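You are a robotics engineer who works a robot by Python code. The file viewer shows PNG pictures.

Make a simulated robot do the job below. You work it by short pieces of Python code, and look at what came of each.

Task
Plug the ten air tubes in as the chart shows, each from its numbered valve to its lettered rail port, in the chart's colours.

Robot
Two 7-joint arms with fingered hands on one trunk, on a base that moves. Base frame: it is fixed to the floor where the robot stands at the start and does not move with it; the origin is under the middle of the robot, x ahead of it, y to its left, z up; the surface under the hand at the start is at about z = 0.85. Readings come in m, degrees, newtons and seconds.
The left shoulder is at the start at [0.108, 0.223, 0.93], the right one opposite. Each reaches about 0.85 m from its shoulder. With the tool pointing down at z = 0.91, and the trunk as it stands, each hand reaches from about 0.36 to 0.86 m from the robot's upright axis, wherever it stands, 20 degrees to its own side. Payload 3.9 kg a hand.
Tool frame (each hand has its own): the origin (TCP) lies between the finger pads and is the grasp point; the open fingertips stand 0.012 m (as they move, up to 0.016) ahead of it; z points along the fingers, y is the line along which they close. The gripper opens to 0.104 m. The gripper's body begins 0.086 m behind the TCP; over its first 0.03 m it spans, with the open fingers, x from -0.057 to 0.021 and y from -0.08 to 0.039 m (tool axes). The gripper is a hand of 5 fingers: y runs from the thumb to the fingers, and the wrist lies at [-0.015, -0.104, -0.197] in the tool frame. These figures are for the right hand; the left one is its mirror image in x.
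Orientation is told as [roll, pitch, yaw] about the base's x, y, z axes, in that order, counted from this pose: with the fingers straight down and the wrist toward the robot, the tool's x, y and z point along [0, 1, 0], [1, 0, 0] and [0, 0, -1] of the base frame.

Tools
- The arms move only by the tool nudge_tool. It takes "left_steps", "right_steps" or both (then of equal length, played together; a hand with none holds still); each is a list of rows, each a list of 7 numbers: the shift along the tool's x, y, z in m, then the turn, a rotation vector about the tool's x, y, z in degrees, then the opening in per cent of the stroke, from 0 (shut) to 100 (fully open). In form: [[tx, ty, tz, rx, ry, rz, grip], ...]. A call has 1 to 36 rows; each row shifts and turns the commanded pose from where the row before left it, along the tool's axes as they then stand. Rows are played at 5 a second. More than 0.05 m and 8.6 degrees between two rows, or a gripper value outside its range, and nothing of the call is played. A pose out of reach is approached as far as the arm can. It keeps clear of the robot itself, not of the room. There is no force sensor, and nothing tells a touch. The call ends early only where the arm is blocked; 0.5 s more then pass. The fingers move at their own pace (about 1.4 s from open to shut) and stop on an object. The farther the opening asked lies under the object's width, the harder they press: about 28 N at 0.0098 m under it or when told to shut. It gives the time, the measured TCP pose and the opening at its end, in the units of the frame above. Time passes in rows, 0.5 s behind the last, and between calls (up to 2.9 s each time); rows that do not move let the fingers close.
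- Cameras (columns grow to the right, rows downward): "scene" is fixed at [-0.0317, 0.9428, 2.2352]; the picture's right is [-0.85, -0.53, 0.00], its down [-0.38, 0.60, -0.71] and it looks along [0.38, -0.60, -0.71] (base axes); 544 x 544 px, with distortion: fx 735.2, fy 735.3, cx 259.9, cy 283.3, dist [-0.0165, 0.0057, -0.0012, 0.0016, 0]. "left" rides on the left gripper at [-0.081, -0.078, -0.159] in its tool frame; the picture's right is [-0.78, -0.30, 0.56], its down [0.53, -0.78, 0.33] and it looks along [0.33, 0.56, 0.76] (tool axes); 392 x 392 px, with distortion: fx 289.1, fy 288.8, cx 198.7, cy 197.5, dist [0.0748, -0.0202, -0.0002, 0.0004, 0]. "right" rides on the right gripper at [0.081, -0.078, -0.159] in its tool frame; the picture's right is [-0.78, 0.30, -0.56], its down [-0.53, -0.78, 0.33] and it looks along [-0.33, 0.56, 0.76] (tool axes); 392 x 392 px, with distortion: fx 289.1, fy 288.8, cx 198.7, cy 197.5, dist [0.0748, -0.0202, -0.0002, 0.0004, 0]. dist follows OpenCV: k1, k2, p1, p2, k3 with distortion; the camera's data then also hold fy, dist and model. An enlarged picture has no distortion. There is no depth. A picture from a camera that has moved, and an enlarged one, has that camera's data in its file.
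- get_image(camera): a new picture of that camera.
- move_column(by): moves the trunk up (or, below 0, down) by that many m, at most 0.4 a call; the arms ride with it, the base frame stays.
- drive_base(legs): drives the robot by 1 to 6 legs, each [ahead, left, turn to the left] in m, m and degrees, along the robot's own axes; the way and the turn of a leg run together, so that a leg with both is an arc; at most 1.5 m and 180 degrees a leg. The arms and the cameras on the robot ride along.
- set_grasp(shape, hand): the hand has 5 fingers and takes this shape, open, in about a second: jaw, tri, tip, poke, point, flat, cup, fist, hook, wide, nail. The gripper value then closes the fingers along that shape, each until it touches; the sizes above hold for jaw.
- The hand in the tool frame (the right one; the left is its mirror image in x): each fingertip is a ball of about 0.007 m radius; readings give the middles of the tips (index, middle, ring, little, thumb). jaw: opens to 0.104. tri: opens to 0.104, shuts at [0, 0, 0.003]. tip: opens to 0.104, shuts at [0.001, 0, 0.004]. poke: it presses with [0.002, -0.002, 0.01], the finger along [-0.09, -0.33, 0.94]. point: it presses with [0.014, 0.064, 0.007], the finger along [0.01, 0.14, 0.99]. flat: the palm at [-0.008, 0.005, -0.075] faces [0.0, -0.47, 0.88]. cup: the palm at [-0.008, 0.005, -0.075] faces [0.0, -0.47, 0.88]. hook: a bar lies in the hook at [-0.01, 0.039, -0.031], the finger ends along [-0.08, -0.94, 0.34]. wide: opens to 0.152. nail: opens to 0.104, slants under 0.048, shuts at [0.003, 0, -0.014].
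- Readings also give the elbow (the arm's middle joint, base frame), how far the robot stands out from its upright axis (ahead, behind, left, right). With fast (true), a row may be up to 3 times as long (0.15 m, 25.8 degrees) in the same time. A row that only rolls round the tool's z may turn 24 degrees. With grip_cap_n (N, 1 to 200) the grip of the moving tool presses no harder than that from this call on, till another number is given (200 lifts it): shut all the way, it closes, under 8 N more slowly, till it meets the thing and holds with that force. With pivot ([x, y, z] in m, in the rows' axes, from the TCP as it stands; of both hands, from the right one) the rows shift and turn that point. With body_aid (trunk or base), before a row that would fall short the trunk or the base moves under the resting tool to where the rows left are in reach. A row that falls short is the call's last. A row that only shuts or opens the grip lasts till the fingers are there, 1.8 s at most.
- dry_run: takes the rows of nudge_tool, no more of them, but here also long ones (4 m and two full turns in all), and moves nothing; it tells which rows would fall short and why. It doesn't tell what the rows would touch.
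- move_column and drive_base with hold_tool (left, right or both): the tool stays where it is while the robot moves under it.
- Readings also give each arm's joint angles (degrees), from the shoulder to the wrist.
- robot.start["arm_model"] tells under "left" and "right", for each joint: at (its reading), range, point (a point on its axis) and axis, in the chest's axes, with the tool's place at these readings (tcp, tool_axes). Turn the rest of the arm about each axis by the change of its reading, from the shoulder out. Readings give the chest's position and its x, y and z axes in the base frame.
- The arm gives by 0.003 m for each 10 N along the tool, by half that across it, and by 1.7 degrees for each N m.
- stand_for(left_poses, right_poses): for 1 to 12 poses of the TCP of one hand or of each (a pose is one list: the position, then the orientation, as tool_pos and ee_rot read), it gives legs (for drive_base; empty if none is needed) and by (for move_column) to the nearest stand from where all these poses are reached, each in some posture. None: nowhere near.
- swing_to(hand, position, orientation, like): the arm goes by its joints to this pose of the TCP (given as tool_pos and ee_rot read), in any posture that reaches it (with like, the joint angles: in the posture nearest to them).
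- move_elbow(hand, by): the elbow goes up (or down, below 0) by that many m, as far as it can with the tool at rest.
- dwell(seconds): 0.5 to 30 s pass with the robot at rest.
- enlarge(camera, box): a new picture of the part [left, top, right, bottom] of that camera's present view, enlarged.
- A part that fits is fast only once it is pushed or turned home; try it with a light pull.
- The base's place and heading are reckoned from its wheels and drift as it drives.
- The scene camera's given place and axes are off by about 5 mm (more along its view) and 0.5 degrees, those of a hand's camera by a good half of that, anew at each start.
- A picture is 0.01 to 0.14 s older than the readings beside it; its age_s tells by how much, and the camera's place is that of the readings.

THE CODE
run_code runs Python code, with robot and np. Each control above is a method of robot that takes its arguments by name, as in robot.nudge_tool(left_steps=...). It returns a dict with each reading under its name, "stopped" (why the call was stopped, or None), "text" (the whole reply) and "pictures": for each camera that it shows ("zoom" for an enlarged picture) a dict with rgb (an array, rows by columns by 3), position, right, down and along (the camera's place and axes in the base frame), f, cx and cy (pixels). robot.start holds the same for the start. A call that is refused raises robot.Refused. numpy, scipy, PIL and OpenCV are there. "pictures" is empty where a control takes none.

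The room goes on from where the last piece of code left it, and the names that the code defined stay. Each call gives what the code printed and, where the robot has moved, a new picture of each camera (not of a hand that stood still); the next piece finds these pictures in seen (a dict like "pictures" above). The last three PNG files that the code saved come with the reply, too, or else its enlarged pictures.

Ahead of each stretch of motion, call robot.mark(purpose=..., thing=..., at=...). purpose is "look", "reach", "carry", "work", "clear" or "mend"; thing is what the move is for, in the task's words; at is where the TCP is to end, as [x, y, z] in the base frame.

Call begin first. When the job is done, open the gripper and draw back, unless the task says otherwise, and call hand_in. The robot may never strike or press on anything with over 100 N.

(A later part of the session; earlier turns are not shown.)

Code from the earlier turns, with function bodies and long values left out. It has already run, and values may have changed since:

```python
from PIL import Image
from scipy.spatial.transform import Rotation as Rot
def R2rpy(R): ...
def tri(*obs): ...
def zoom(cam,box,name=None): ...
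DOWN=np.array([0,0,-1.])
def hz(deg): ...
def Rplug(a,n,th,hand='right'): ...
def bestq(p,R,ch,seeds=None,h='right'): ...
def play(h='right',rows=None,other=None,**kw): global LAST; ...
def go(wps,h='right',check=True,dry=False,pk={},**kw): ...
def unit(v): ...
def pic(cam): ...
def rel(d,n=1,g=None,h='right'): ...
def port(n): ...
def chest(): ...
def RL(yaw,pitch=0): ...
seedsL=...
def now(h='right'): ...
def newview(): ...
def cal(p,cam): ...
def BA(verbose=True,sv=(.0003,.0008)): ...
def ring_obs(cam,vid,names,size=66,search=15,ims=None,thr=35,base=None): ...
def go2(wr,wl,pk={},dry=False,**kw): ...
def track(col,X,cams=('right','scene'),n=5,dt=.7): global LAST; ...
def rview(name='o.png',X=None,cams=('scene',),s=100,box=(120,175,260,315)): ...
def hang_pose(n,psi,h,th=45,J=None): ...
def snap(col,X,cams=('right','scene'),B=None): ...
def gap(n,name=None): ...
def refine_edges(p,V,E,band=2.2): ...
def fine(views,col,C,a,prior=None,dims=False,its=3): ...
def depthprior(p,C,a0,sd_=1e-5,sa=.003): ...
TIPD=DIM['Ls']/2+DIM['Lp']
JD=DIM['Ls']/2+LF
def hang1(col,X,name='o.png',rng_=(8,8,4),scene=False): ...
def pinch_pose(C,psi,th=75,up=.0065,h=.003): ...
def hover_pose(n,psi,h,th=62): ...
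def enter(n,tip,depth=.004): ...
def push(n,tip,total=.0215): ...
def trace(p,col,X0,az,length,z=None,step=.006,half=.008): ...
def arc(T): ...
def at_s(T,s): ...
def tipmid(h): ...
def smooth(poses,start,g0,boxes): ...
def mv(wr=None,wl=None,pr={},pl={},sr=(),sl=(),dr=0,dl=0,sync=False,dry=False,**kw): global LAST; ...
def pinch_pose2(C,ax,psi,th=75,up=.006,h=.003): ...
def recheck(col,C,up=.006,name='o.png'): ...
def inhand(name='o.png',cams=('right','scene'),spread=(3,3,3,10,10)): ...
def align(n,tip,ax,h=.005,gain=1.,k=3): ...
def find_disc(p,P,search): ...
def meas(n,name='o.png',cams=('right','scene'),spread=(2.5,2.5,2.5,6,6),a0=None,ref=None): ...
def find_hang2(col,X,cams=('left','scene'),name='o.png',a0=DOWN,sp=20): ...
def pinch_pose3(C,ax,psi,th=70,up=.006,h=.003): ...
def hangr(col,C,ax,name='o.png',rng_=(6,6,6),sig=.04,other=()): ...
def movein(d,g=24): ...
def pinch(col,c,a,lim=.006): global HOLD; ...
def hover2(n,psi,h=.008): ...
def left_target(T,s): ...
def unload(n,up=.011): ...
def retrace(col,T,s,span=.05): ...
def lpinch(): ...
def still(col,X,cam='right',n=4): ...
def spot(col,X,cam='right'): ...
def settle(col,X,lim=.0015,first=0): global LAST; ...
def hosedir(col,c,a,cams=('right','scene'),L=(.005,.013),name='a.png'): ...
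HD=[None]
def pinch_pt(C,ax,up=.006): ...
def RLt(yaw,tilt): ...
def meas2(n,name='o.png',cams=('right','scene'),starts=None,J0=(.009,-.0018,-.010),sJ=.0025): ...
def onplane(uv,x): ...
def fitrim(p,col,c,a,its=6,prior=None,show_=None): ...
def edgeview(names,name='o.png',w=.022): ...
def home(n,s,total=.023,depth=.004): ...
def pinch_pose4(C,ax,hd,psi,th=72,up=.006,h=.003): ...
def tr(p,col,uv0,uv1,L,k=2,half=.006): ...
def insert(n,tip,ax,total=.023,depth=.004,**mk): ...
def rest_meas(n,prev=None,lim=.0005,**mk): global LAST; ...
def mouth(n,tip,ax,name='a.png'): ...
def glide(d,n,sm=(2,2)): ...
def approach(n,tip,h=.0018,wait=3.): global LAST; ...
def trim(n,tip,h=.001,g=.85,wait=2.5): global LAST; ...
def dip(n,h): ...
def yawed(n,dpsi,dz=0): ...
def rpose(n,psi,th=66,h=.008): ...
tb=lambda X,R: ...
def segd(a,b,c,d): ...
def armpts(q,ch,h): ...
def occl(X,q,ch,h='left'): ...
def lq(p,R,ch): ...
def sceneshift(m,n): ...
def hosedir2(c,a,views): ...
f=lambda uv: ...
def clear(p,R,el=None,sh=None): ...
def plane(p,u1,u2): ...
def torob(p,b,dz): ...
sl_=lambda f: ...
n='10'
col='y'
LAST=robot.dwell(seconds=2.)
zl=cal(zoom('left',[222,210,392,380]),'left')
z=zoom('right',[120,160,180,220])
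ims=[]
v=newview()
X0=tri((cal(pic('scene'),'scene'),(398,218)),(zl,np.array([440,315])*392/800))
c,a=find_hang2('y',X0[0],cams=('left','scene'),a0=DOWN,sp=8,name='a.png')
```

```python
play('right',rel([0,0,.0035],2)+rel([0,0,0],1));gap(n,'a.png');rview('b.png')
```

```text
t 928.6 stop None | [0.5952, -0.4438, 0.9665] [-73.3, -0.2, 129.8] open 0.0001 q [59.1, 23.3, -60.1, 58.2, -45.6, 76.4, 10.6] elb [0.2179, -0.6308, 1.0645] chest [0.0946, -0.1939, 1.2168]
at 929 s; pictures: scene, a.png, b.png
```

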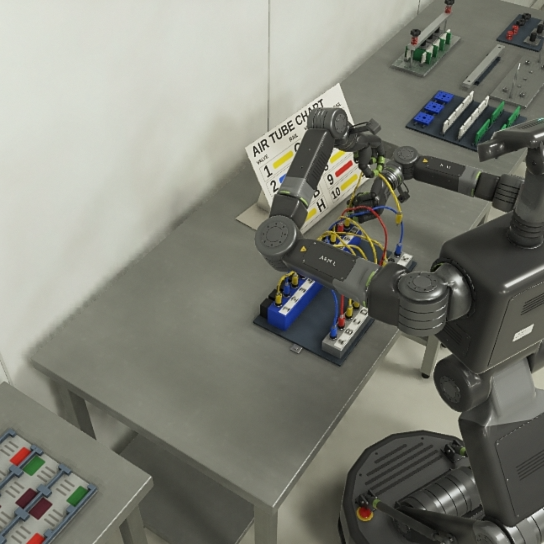

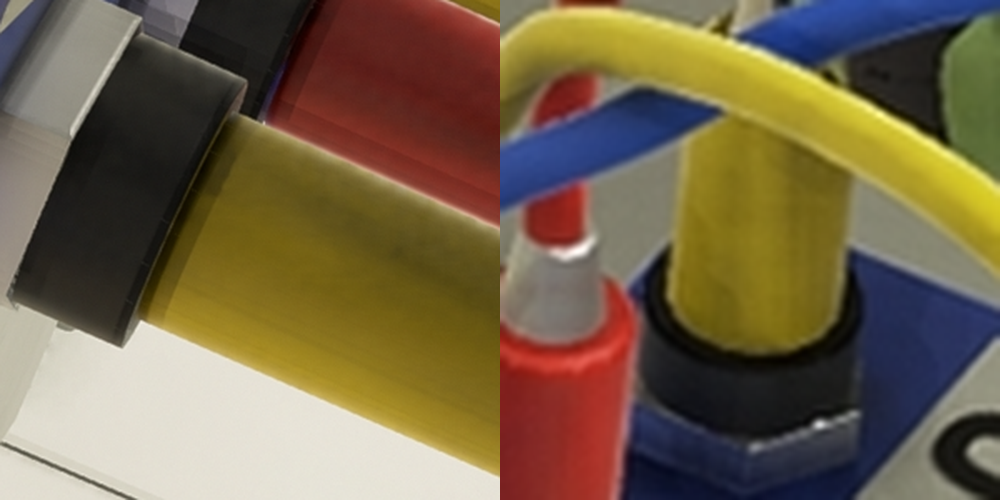

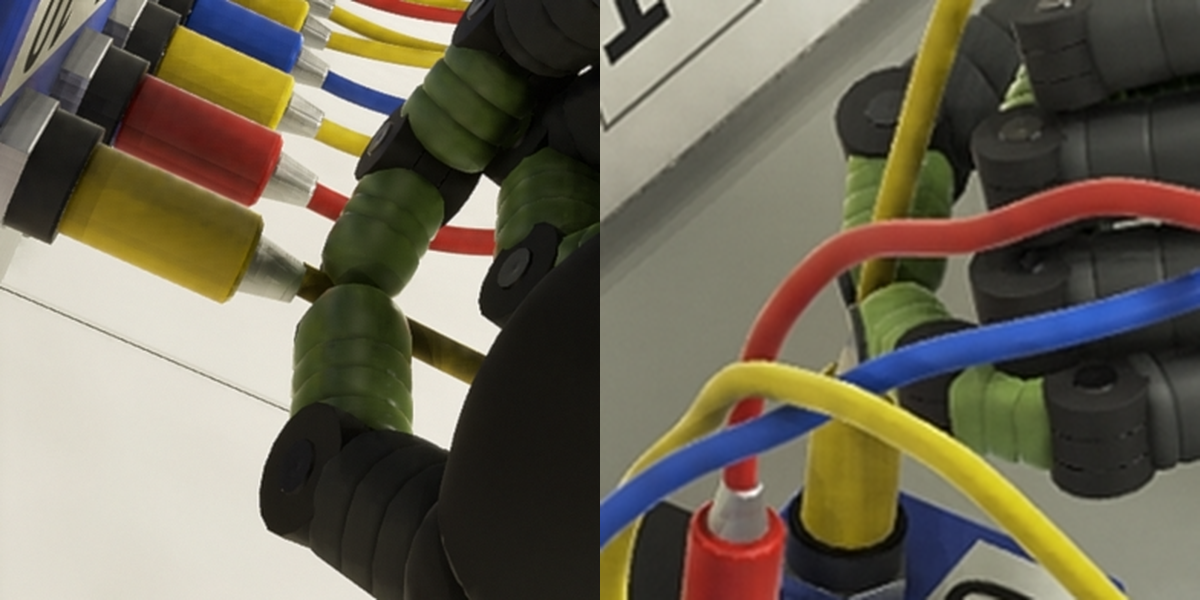

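```python
hd=hosedir2(c,a,{'left':(-85,-55),'scene':(-18,-45)});print(hd,np.degrees(np.arccos(hd@a)))
hd=unit(.5*hd+.5*unit([-.57,.1,-.81]));pp,Rp,n_=pinch_pose4(c,DOWN,hd,12,th=75);print(pp,R2rpy(Rp),n_)
t,R=now()
robot.mark(purpose='reach',thing='rail-end plug of the last yellow tube',at=[float(x) for x in pp])
wr=[(t-R[:,2]*.012+[0,0,.001],R,20,.3),(t-R[:,2]*.06+[.003,-.003,-.002],R,22),([.47,-.55,1.0],Rplug(DOWN,hz(35),68),24),([.39,-.525,1.04],Rplug(DOWN,hz(24),57),24),([.378,-.45,1.085],Rplug(DOWN,hz(16),47),24),(pp-n_*.03,Rp,24)]
r=mv(wr,pr=dict(vmax=.03))
if r:
    c1,a1=find_hang2('y',c,cams=('left','scene'),a0=DOWN,sp=8,name='a.png');c2,a2,d2=hangr(col,c1,a1,rng_=(3,3,3),sig=.06,other=('left',))
```

```text
[-0.0745 -0.5039 -0.8605] 31.371819780051723
[ 0.4453 -0.399   1.0783] [-52.0672   8.8312 102.    ] [ 0.9133  0.133  -0.385 ]
18 rows
t 932.9 stop None | [0.4185, -0.4034, 1.093] [-52.1, 8.8, 102.1] open 0.0237 q [74.4, 55.0, -66.2, 133.9, -88.4, 49.2, 105.8] elb [0.0866, -0.7291, 1.1665] chest [0.0915, -0.1947, 1.2181]
plug [ 0.4329 -0.4043  1.0545] [ 0.0097  0.     -1.    ] [(103, 0), (90, 29)] 0.99
plug [ 0.4328 -0.4035  1.0535] [-0.019 -0.023 -1.   ] | in tool [-2.9  1.2 21.5] theta 53.4 ay 0.13 corr [ 28.4   6.4 -15.8] [(104, 55), (97, 0)] 0.78
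at 934 s; pictures: scene, right, a.png, o.png
```

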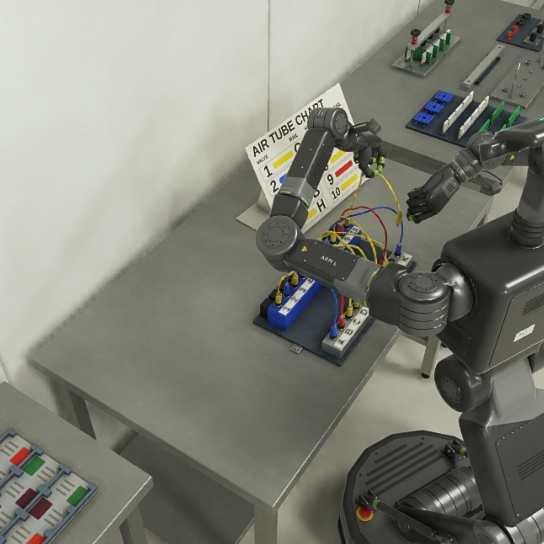

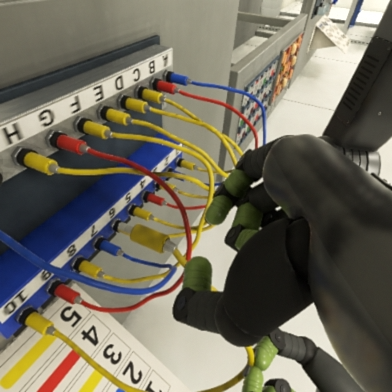

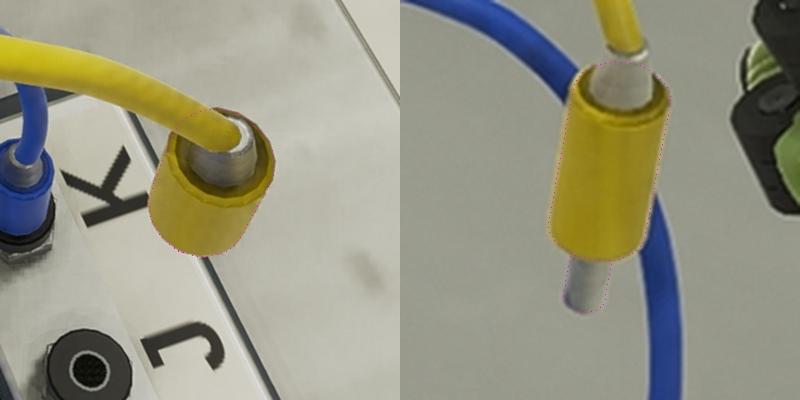

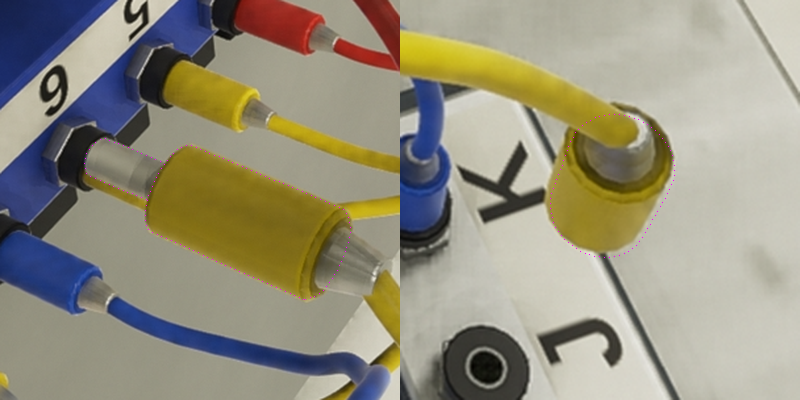

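```python
zr=cal(zoom('right',[150,225,220,295]),'right');Image.fromarray(zr['rgb']).resize((700,700),Image.LANCZOS).save('b.png')
c=(c1+c2)/2
for vw in({'right':(10,14),'scene':(-16,-48)},{'right':(10,14),'left':(-85,-52)}):print(hosedir2(c,DOWN,vw))
```

```text
[-0.562   0.2301 -0.7945]
[-0.5221  0.2583 -0.8128]
at 934 s; pictures: b.png
```

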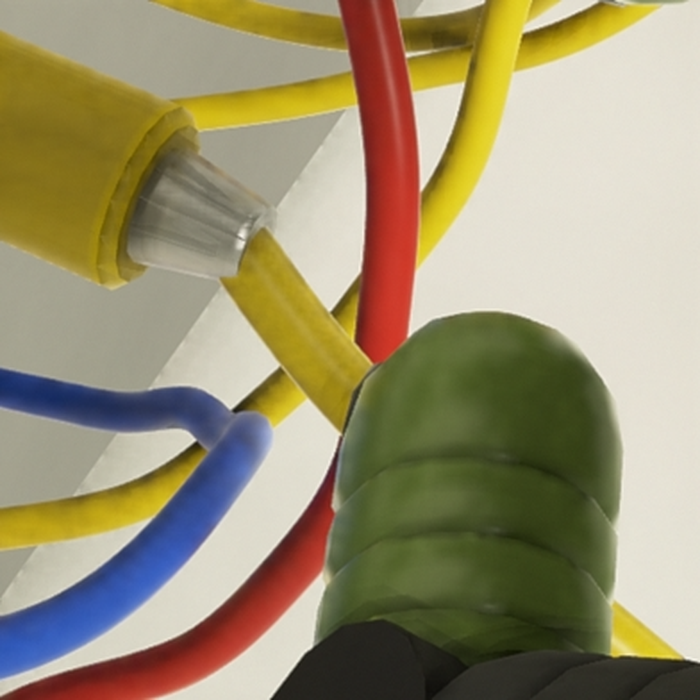

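```python
hd=unit([-.55,.19,-.81]);a=DOWN.copy();pp,Rp,n_=pinch_pose4(c,a,hd,10,th=75);print(pp,R2rpy(Rp))
r=go([(pp-n_*.017,Rp,24,.6),(pp,Rp,24,.3)],pk=dict(vmax=.02))
c1,a1,d1=hangr(col,c,a,rng_=(3,3,3),sig=.06,other=('scene',));print('plug moved',((c1-c)*1e3).round(1));Image.open('o.png').save('b.png')
if np.linalg.norm(d1)<.004:
    play('right',rel(d1*.8,1,18)+rel([0,0,0],1,0),grip_cap_n=15);t,R=now();at=unit(R.T@a1)
    HOLD=dict(c=np.array([.0086,-.0015,-.0089])+at*JD,a=at,col=col);print(LAST['right_fingertips'][0],LAST['right_fingertips'][4]);inhand(cams=('right','scene'),spread=(3,3,3,8,8));HD[0]=None
rview('a.png')
```

```text
[ 0.4453 -0.4002  1.0764] [-44.3359 -19.2346 100.    ]
t 935.9 stop None | [0.4458, -0.401, 1.0751] [-44.1, -18.8, 100.0] open 0.0237 q [62.2, 52.0, -61.1, 118.7, -61.4, 44.1, 92.0] elb [0.0894, -0.7184, 1.1231] chest [0.0917, -0.1948, 1.2182]
plug [ 0.4329 -0.404   1.0544] [ 0.003 -0.009 -1.   ] | in tool [  3.6  -0.2 -11.6] theta 44.0 ay -0.33 corr [-1.3  1.1  0.2] [(104, 54), (81, 23)] 0.68
plug moved [ 0.1 -0.   0.4]
t 937.9 stop None | [0.4459, -0.4001, 1.0768] [-44.1, -18.8, 100.0] open 0.0 q [62.3, 51.9, -61.2, 118.9, -61.6, 43.9, 92.3] elb [0.0919, -0.7194, 1.1238] chest [0.0916, -0.1948, 1.2181]
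[0.0041, 0.0038, -0.0125] [0.0037, -0.0099, -0.0151]
lean [-0.2 -0.7] a_tool [ 0.66  -0.335  0.672] theta 44.5 J [ 8.7 -0.3 -8.6] [(103, 56), (89, 21)] 0.61
at 942 s; pictures: scene, right, b.png, o.png, a.png
```

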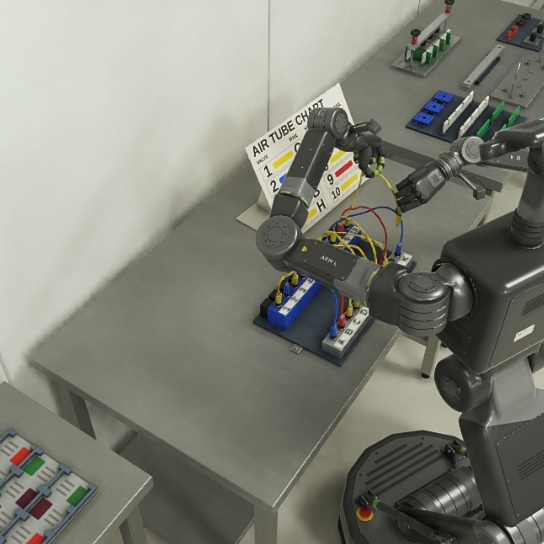

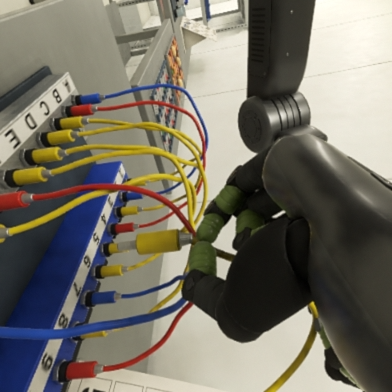

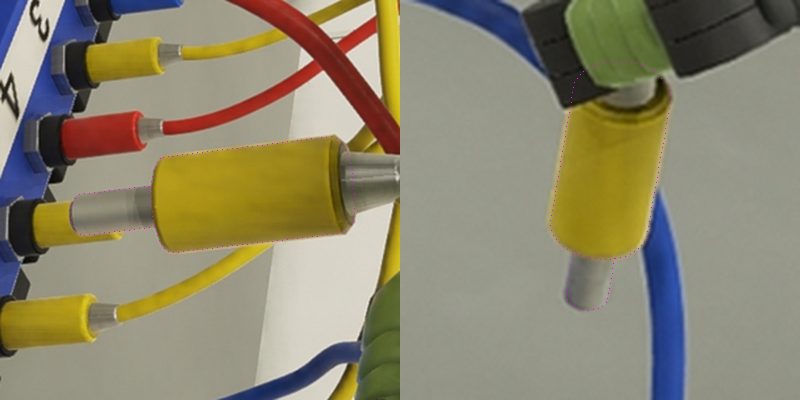

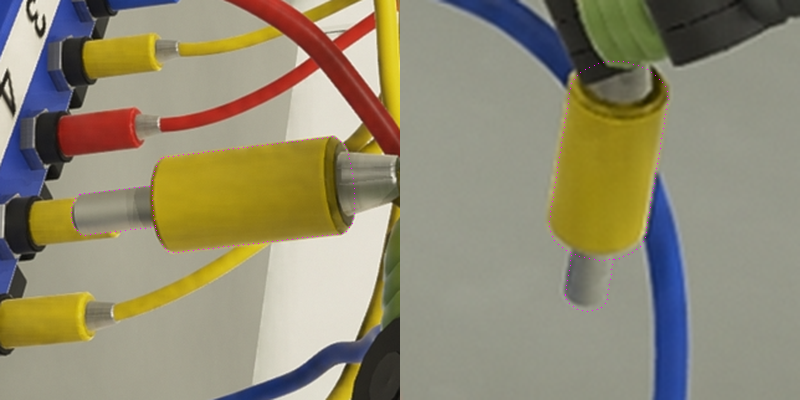

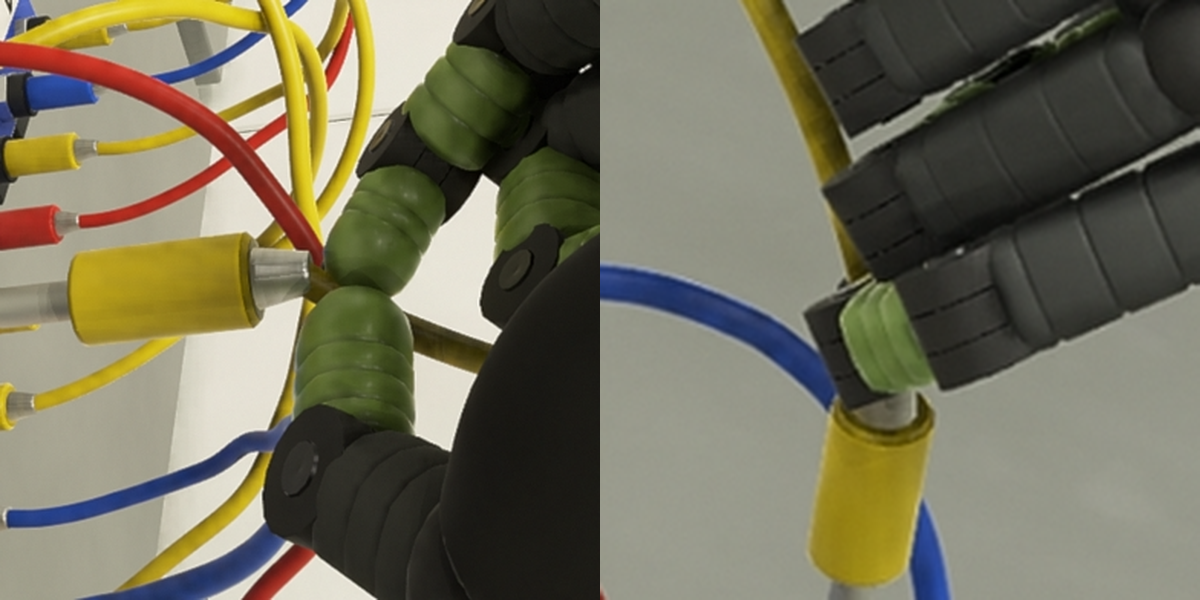

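```python
n='J';psi=18
tl,Rl0=now('left');t,R=now()
PL=np.array([.64,.04,1.04]);r=bestq(PL,RL(-85),chest(),seedsL,'left');print(r[1].round(),occl(port('J'),r[1],chest()))
Rh=Rplug(DOWN,hz(psi),67);Jt=np.array([.0085,-.002,-.0082]);ph=port(n)+[0,0,.008+TIPD+JD]-Rh@Jt;print(ph)
sl_=lambda f:Rot.from_rotvec(f*Rot.from_matrix(Rh@R.T).as_rotvec()).as_matrix()@R
robot.mark(purpose='carry',thing='yellow tube plug to rail port J',at=[float(x) for x in ph])
wl=[(tl-Rl0[:,2]*.003,Rl0,22,.08),(tl-Rl0[:,2]*.04+[0,.005,0],Rl0,22),([.585,-.22,1.195],RLt(-88,12),40),([.63,-.04,1.12],RL(-85),70),(PL,RL(-85),90)]
wr=[([.422,-.403,1.06],sl_(.35),0),([.41,-.407,1.012],sl_(.85),0),([.418,-.407,.975],Rh,0,.7),(ph,Rh,0,.4)]
r=mv(wr,wl,pr=dict(vmax=.016,wmax=5),pl=dict(vmax=.04),sr=(3,2),dr=6)
LAST=robot.dwell(seconds=1.5)
HOLD['a']=now()[1].T@DOWN;HOLD['c']=Jt+HOLD['a']*JD
tip,ax,t,R=meas(n,spread=(4,4,4,12,12));mouth(n,tip,ax)
```

```text
[ 89.  93. -85.  96. 122. -73. -59.] [np.float64(0.043), np.float64(0.234), np.float64(0.302)]
[ 0.4458 -0.4057  0.9641]
23 rows
t 947.6 stop None | [0.4456, -0.4055, 0.964] [-67.1, 0.0, 107.8] open 0.0 q [40.6, 53.4, -61.3, 118.3, -68.0, 32.1, 47.1] elb [0.0402, -0.6967, 1.0613] chest [0.0934, -0.1916, 1.2162]
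t 947.6 stop None | [0.6389, 0.0411, 1.0388] [-0.3, -0.5, -84.9] open 0.0938 q [52.0, 94.5, -50.5, 97.2, 124.9, -69.9, -60.3] elb [0.3716, 0.2813, 1.2319] chest [0.0934, -0.1916, 1.2162]
tip-port mm [0.63 1.48 8.59] lean deg [0.8 1.2] J [ 7.3 -3.2 -9.8] ring shift [([-0.97, -1.62], 54), ([0.02, 0.03], 33)] [(105, 63), (59, 30)] 0.56
at 953 s; pictures: scene, right, left, o.png, a.png
```

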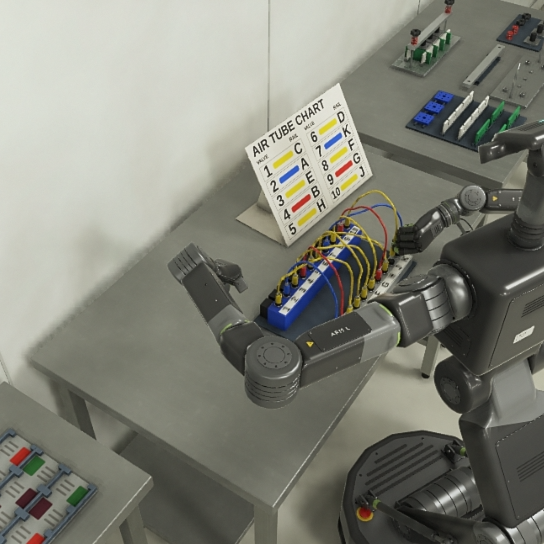

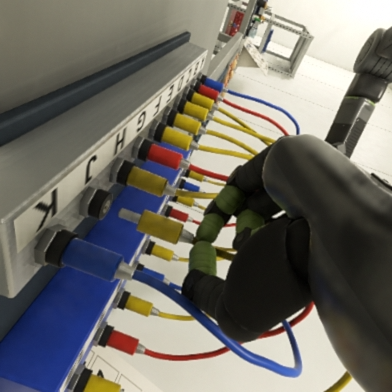

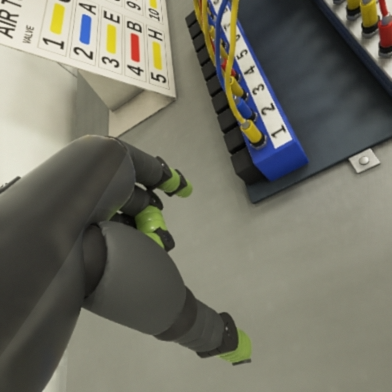

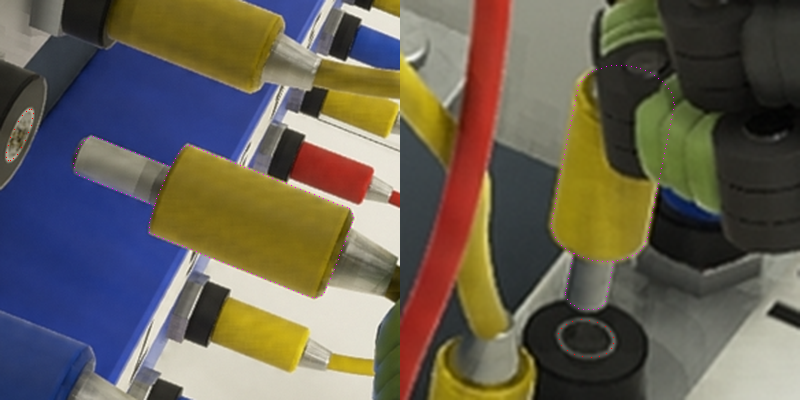

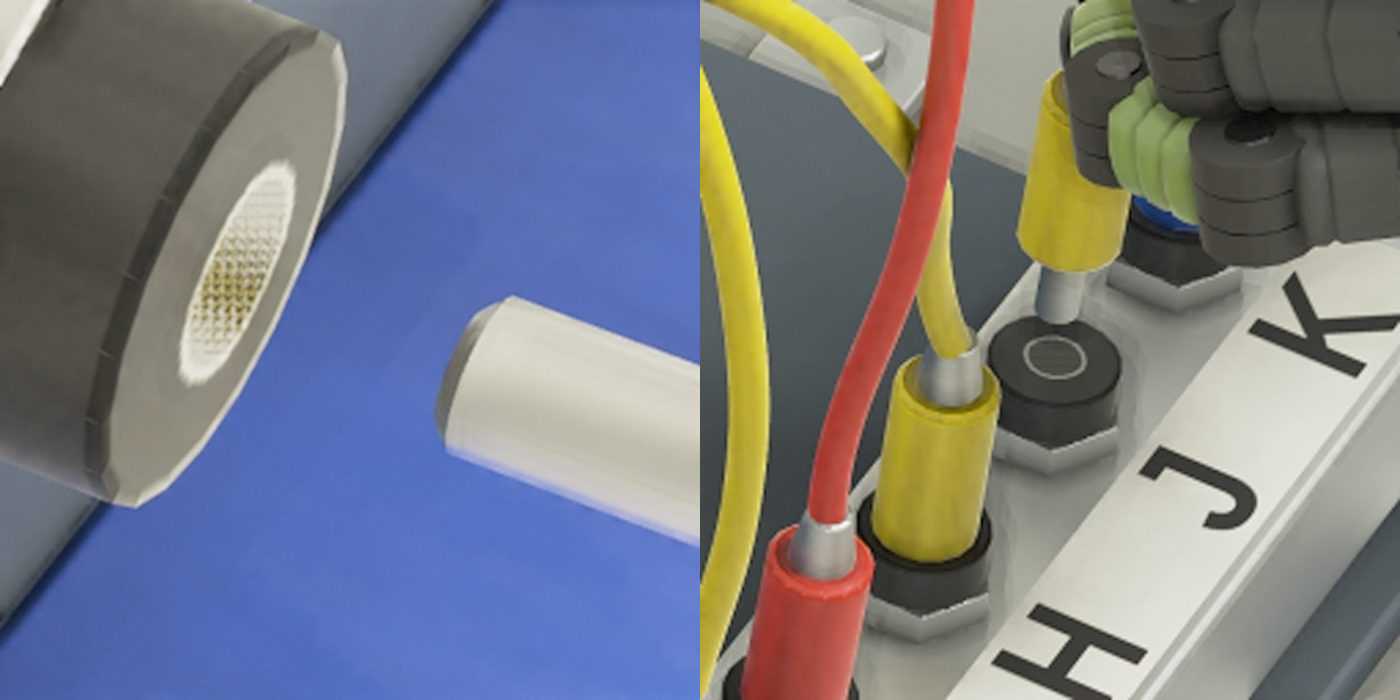

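```python
HOLD['c']=Jt+HOLD['a']*JD
tip,ax=approach(n,tip,h=.0018,wait=2.5)
```

```text
t 953.7 stop None | [0.4454, -0.4087, 0.9589] [-67.1, 0.1, 107.8] open 0.0 q [39.6, 53.4, -60.9, 117.6, -67.2, 32.3, 45.4] elb [0.0365, -0.6957, 1.0593] chest [0.0933, -0.1915, 1.2162]
tip-port mm [-0.14 -1.31  2.67] lean deg [0.6 0.5] J [ 8.2 -2.3 -9.3] ring shift [([-0.4, -0.53], 39), ([0.02, 0.03], 21)] [(105, 63), (57, 27)] 0.51
at 957 s; pictures: scene, right, o.png, a.png
```

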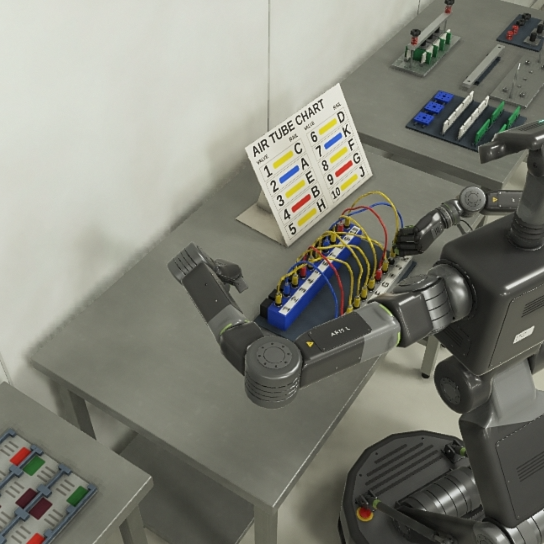

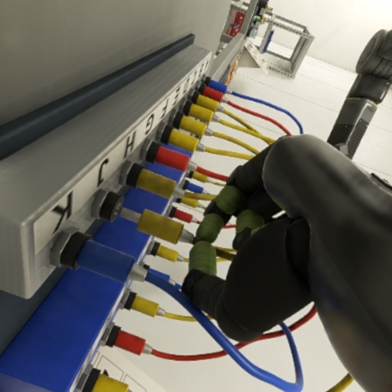

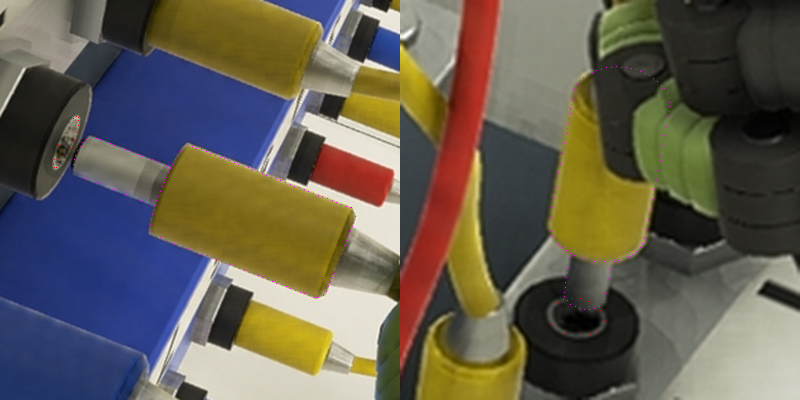

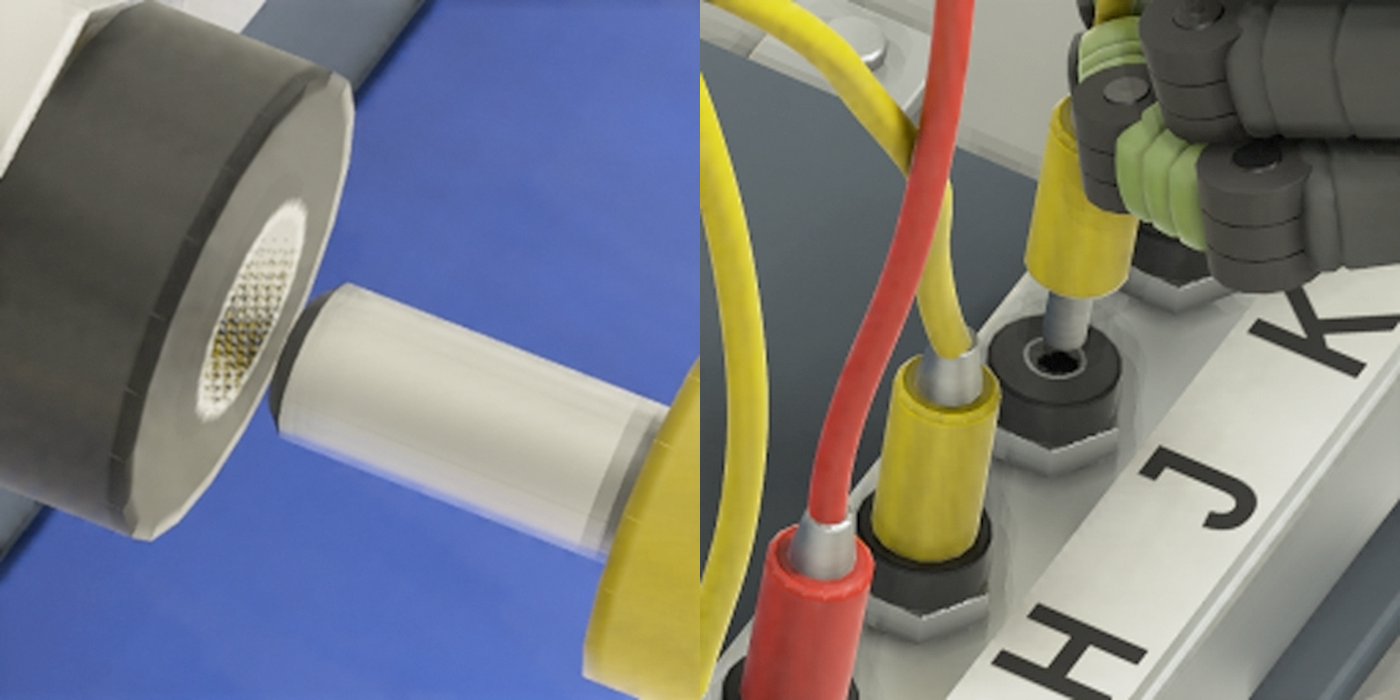

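```python
tip,ax=trim(n,tip,h=.0014,g=.8,wait=2.)
```

```text
t 957.4 stop None | [0.4459, -0.4071, 0.9556] [-67.1, 0.1, 107.8] open 0.0 q [39.5, 53.2, -61.1, 117.5, -67.5, 32.1, 45.4] elb [0.0392, -0.6944, 1.0585] chest [0.0933, -0.1915, 1.2162]
tip-port mm [ 0.43  0.22 -0.82] lean deg [0.3 0.1] J [ 8.4 -1.5 -8. ] ring shift [(None, 24), ([0.02, 0.03], 18)] [(106, 61), (60, 26)] 0.6
at 960 s; pictures: scene, o.png, a.png
```

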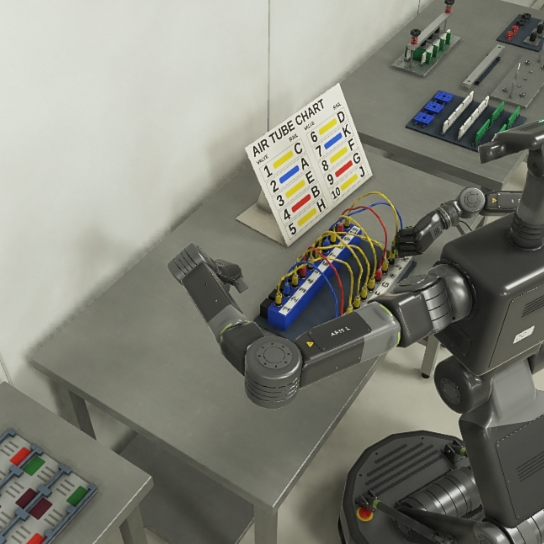

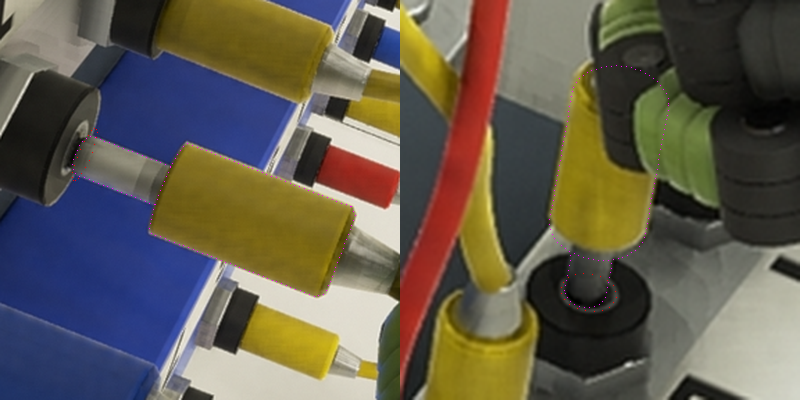

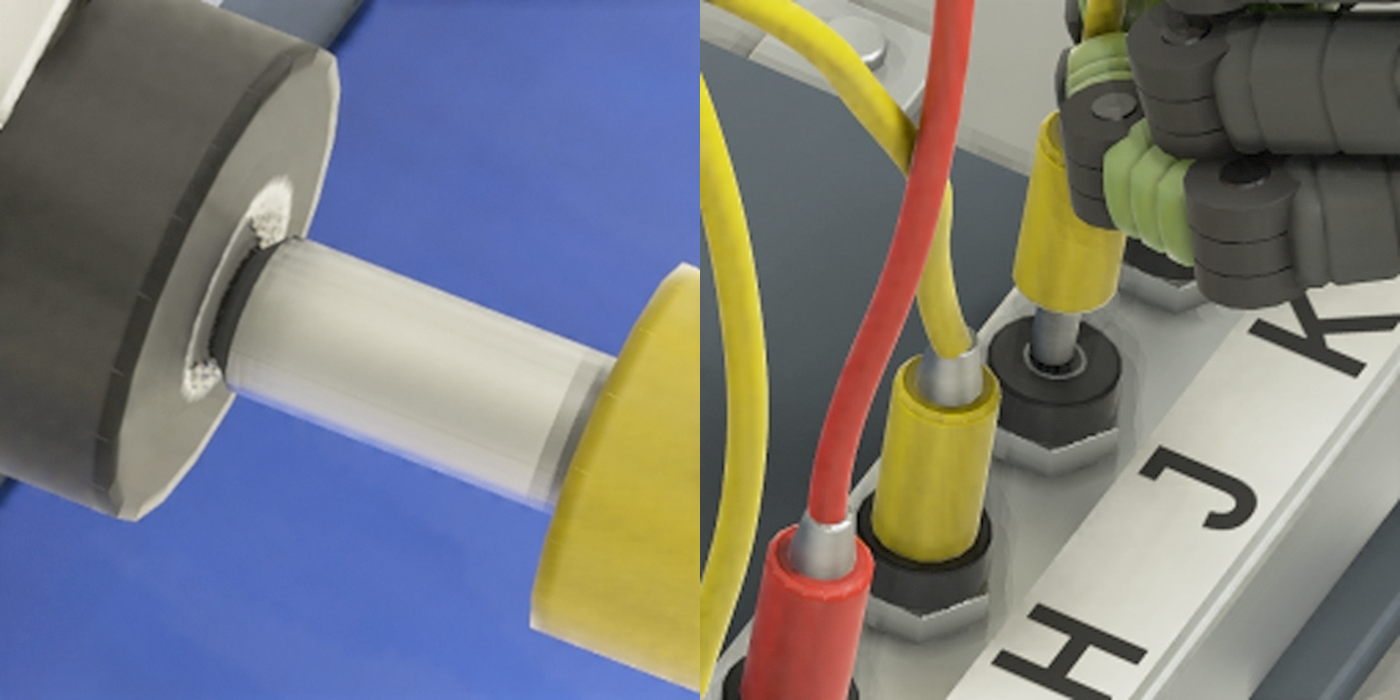

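```python
import inspect
print(n, now())
```

```text
J (array([ 0.446 , -0.4061,  0.9552]), array([[-0.3719, -0.3055,  0.8766],
       [-0.1203,  0.9522,  0.2808],
       [-0.9205, -0.001 , -0.3908]]))
at 960 s; pictures: none, as the robot has not moved
```

```python
play('right',rel([-.0003,0,-.0035],1));mouth(n,None,None,'b.png')
```

```text
t 960.2 stop None | [0.4453, -0.4049, 0.9518] [-67.0, 0.0, 107.8] open 0.0 q [39.1, 53.0, -61.2, 117.2, -67.5, 32.0, 44.7] elb [0.0401, -0.6942, 1.0567] chest [0.0932, -0.1915, 1.2162]
at 960 s; pictures: scene, right, b.png
```

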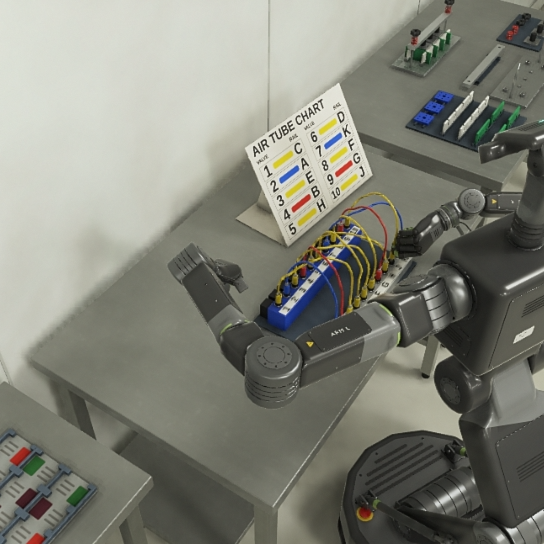

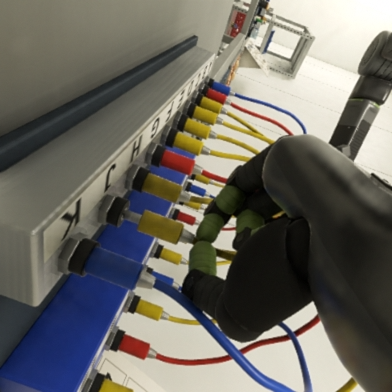

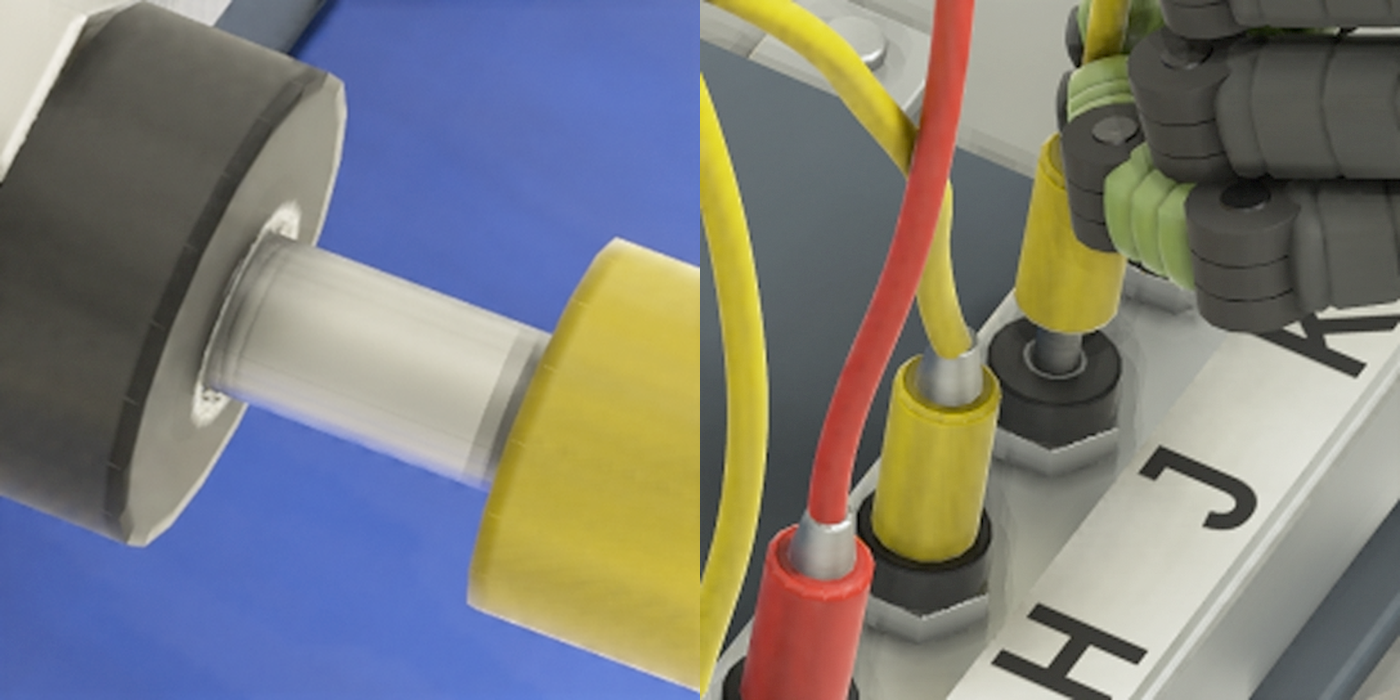

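```python
p1,R1=yawed(n,-14,-.003); go([(p1,R1,0)],pk=dict(N=7)); mouth(n,None,None,'b.png')
```

```text
t 961.8 stop None | [0.4466, -0.4085, 0.9512] [-67.3, 0.1, 94.3] open 0.0 q [41.5, 55.6, -70.2, 124.9, -107.0, 15.4, 86.0] elb [0.0315, -0.703, 1.0682] chest [0.0931, -0.1912, 1.2166]
at 962 s; pictures: scene, right, b.png
```

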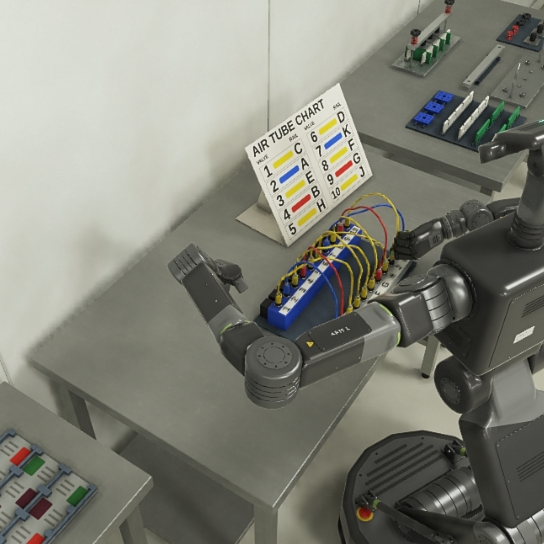

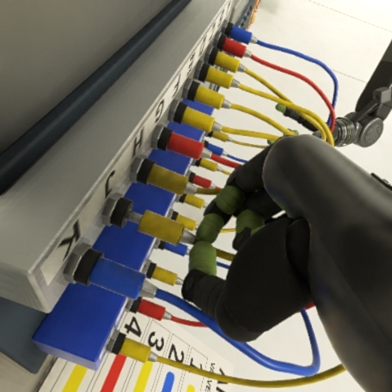

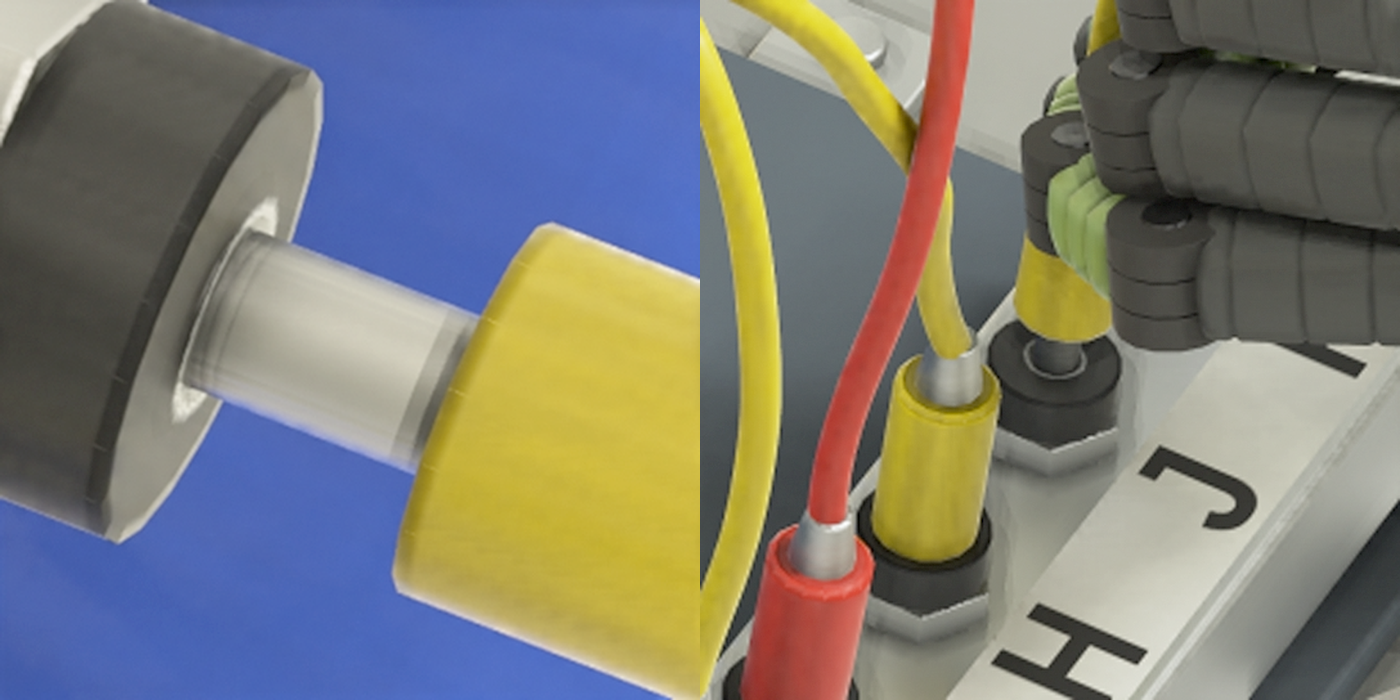

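```python
print(now()[0])
play('right',rel([0,0,-.017],6)+rel([0,0,0],1)); gap(n,'b.png'); print(now()[0])
```

```text
[ 0.4463 -0.4086  0.9494]
t 963.8 stop None | [0.4447, -0.4075, 0.9373] [-67.4, 0.0, 94.3] open 0.0 q [40.8, 55.3, -71.9, 123.4, -105.0, 13.3, 82.2] elb [0.0331, -0.7002, 1.0663] chest [0.0918, -0.1906, 1.2178]
[ 0.4443 -0.4074  0.937 ]
at 964 s; pictures: scene, right, b.png
```

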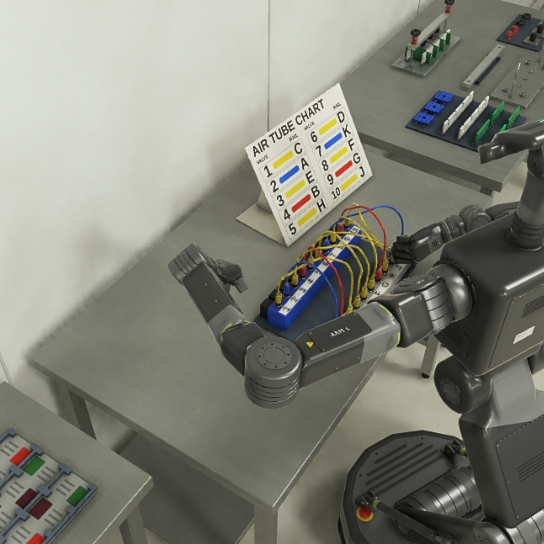

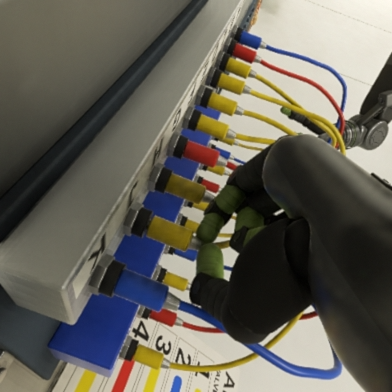

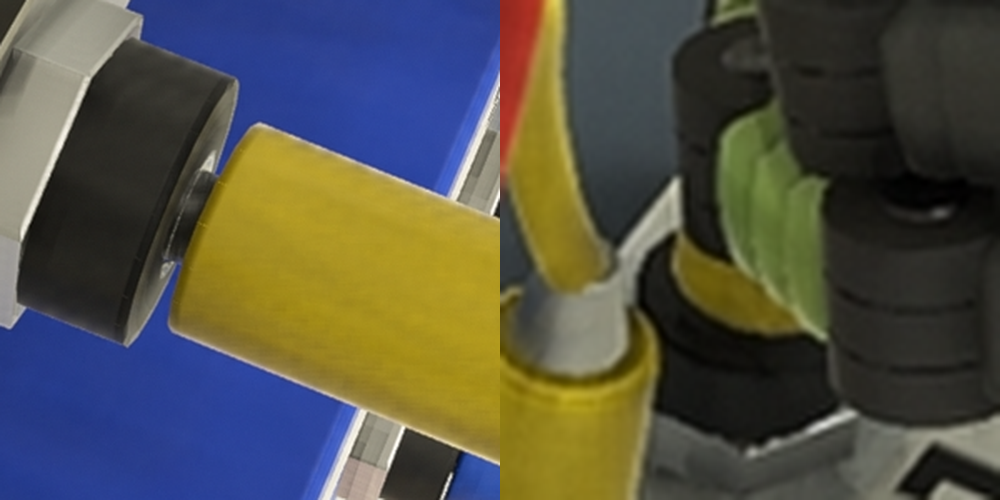

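```python
z=robot.enlarge(camera='right',box=[120,160,280,320]);Image.fromarray(z['pictures']['zoom']['rgb']).resize((900,900),Image.LANCZOS).save('a.png')
z=robot.enlarge(camera='scene',box=[365,220,435,290]);Image.fromarray(z['pictures']['zoom']['rgb']).resize((900,900),Image.LANCZOS).save('b.png')
print(now()[0],LAST['text'])
```

```text
[ 0.4443 -0.4074  0.937 ] t: 963.8
left_tool_pos: [0.6382, 0.0415, 1.039]
left_ee_rot: [-0.3, -0.5, -84.9]
left_opening: 0.0938
left_shape: nail
left_fingertips: [[0.0004, 0.0541, 0.004], [0.0078, -0.0041, -0.0462], [0.0251, -0.0074, -0.0547], [0.0365, -0.0077, -0.0623], [-0.0004, -0.0546, 0.0033]]
left_joint angles: [51.9, 94.5, -50.6, 97.4, 124.8, -69.7, -60.1]
left_elbow: [0.3719, 0.2831, 1.2322]
right_tool_pos: [0.4447, -0.4075, 0.9373]
right_ee_rot: [-67.4, 0.0, 94.3]
right_opening: 0.0
right_shape: nail
right_fingertips: [[0.0038, 0.0051, -0.013], [-0.0074, -0.0031, -0.0552], [-0.0254, -0.0054, -0.0619], [-0.0358, -0.007, -0.0685], [-0.0025, -0.0089, -0.015]]
right_joint angles: [40.8, 55.3, -71.9, 123.4, -105.0, 13.3, 82.2]
right_elbow: [0.0331, -0.7002, 1.0663]
right joints allow a turn about the tool's z of: [10.0, -180.0]
trunk travel left (down, up): [-0.331, 0.06]
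robot x, y, heading: [0.1174, -0.2029, -26.6]
stands out: [0.424, 0.348, 0.618, 0.55]
chest position: [0.0918, -0.1906, 1.2178]
chest axes: [[0.8942, -0.4475, -0.0137], [0.4475, 0.8943, -0.0014], [0.0129, -0.0049, 0.9999]]
at 964 s; pictures: a.png, b.png
```

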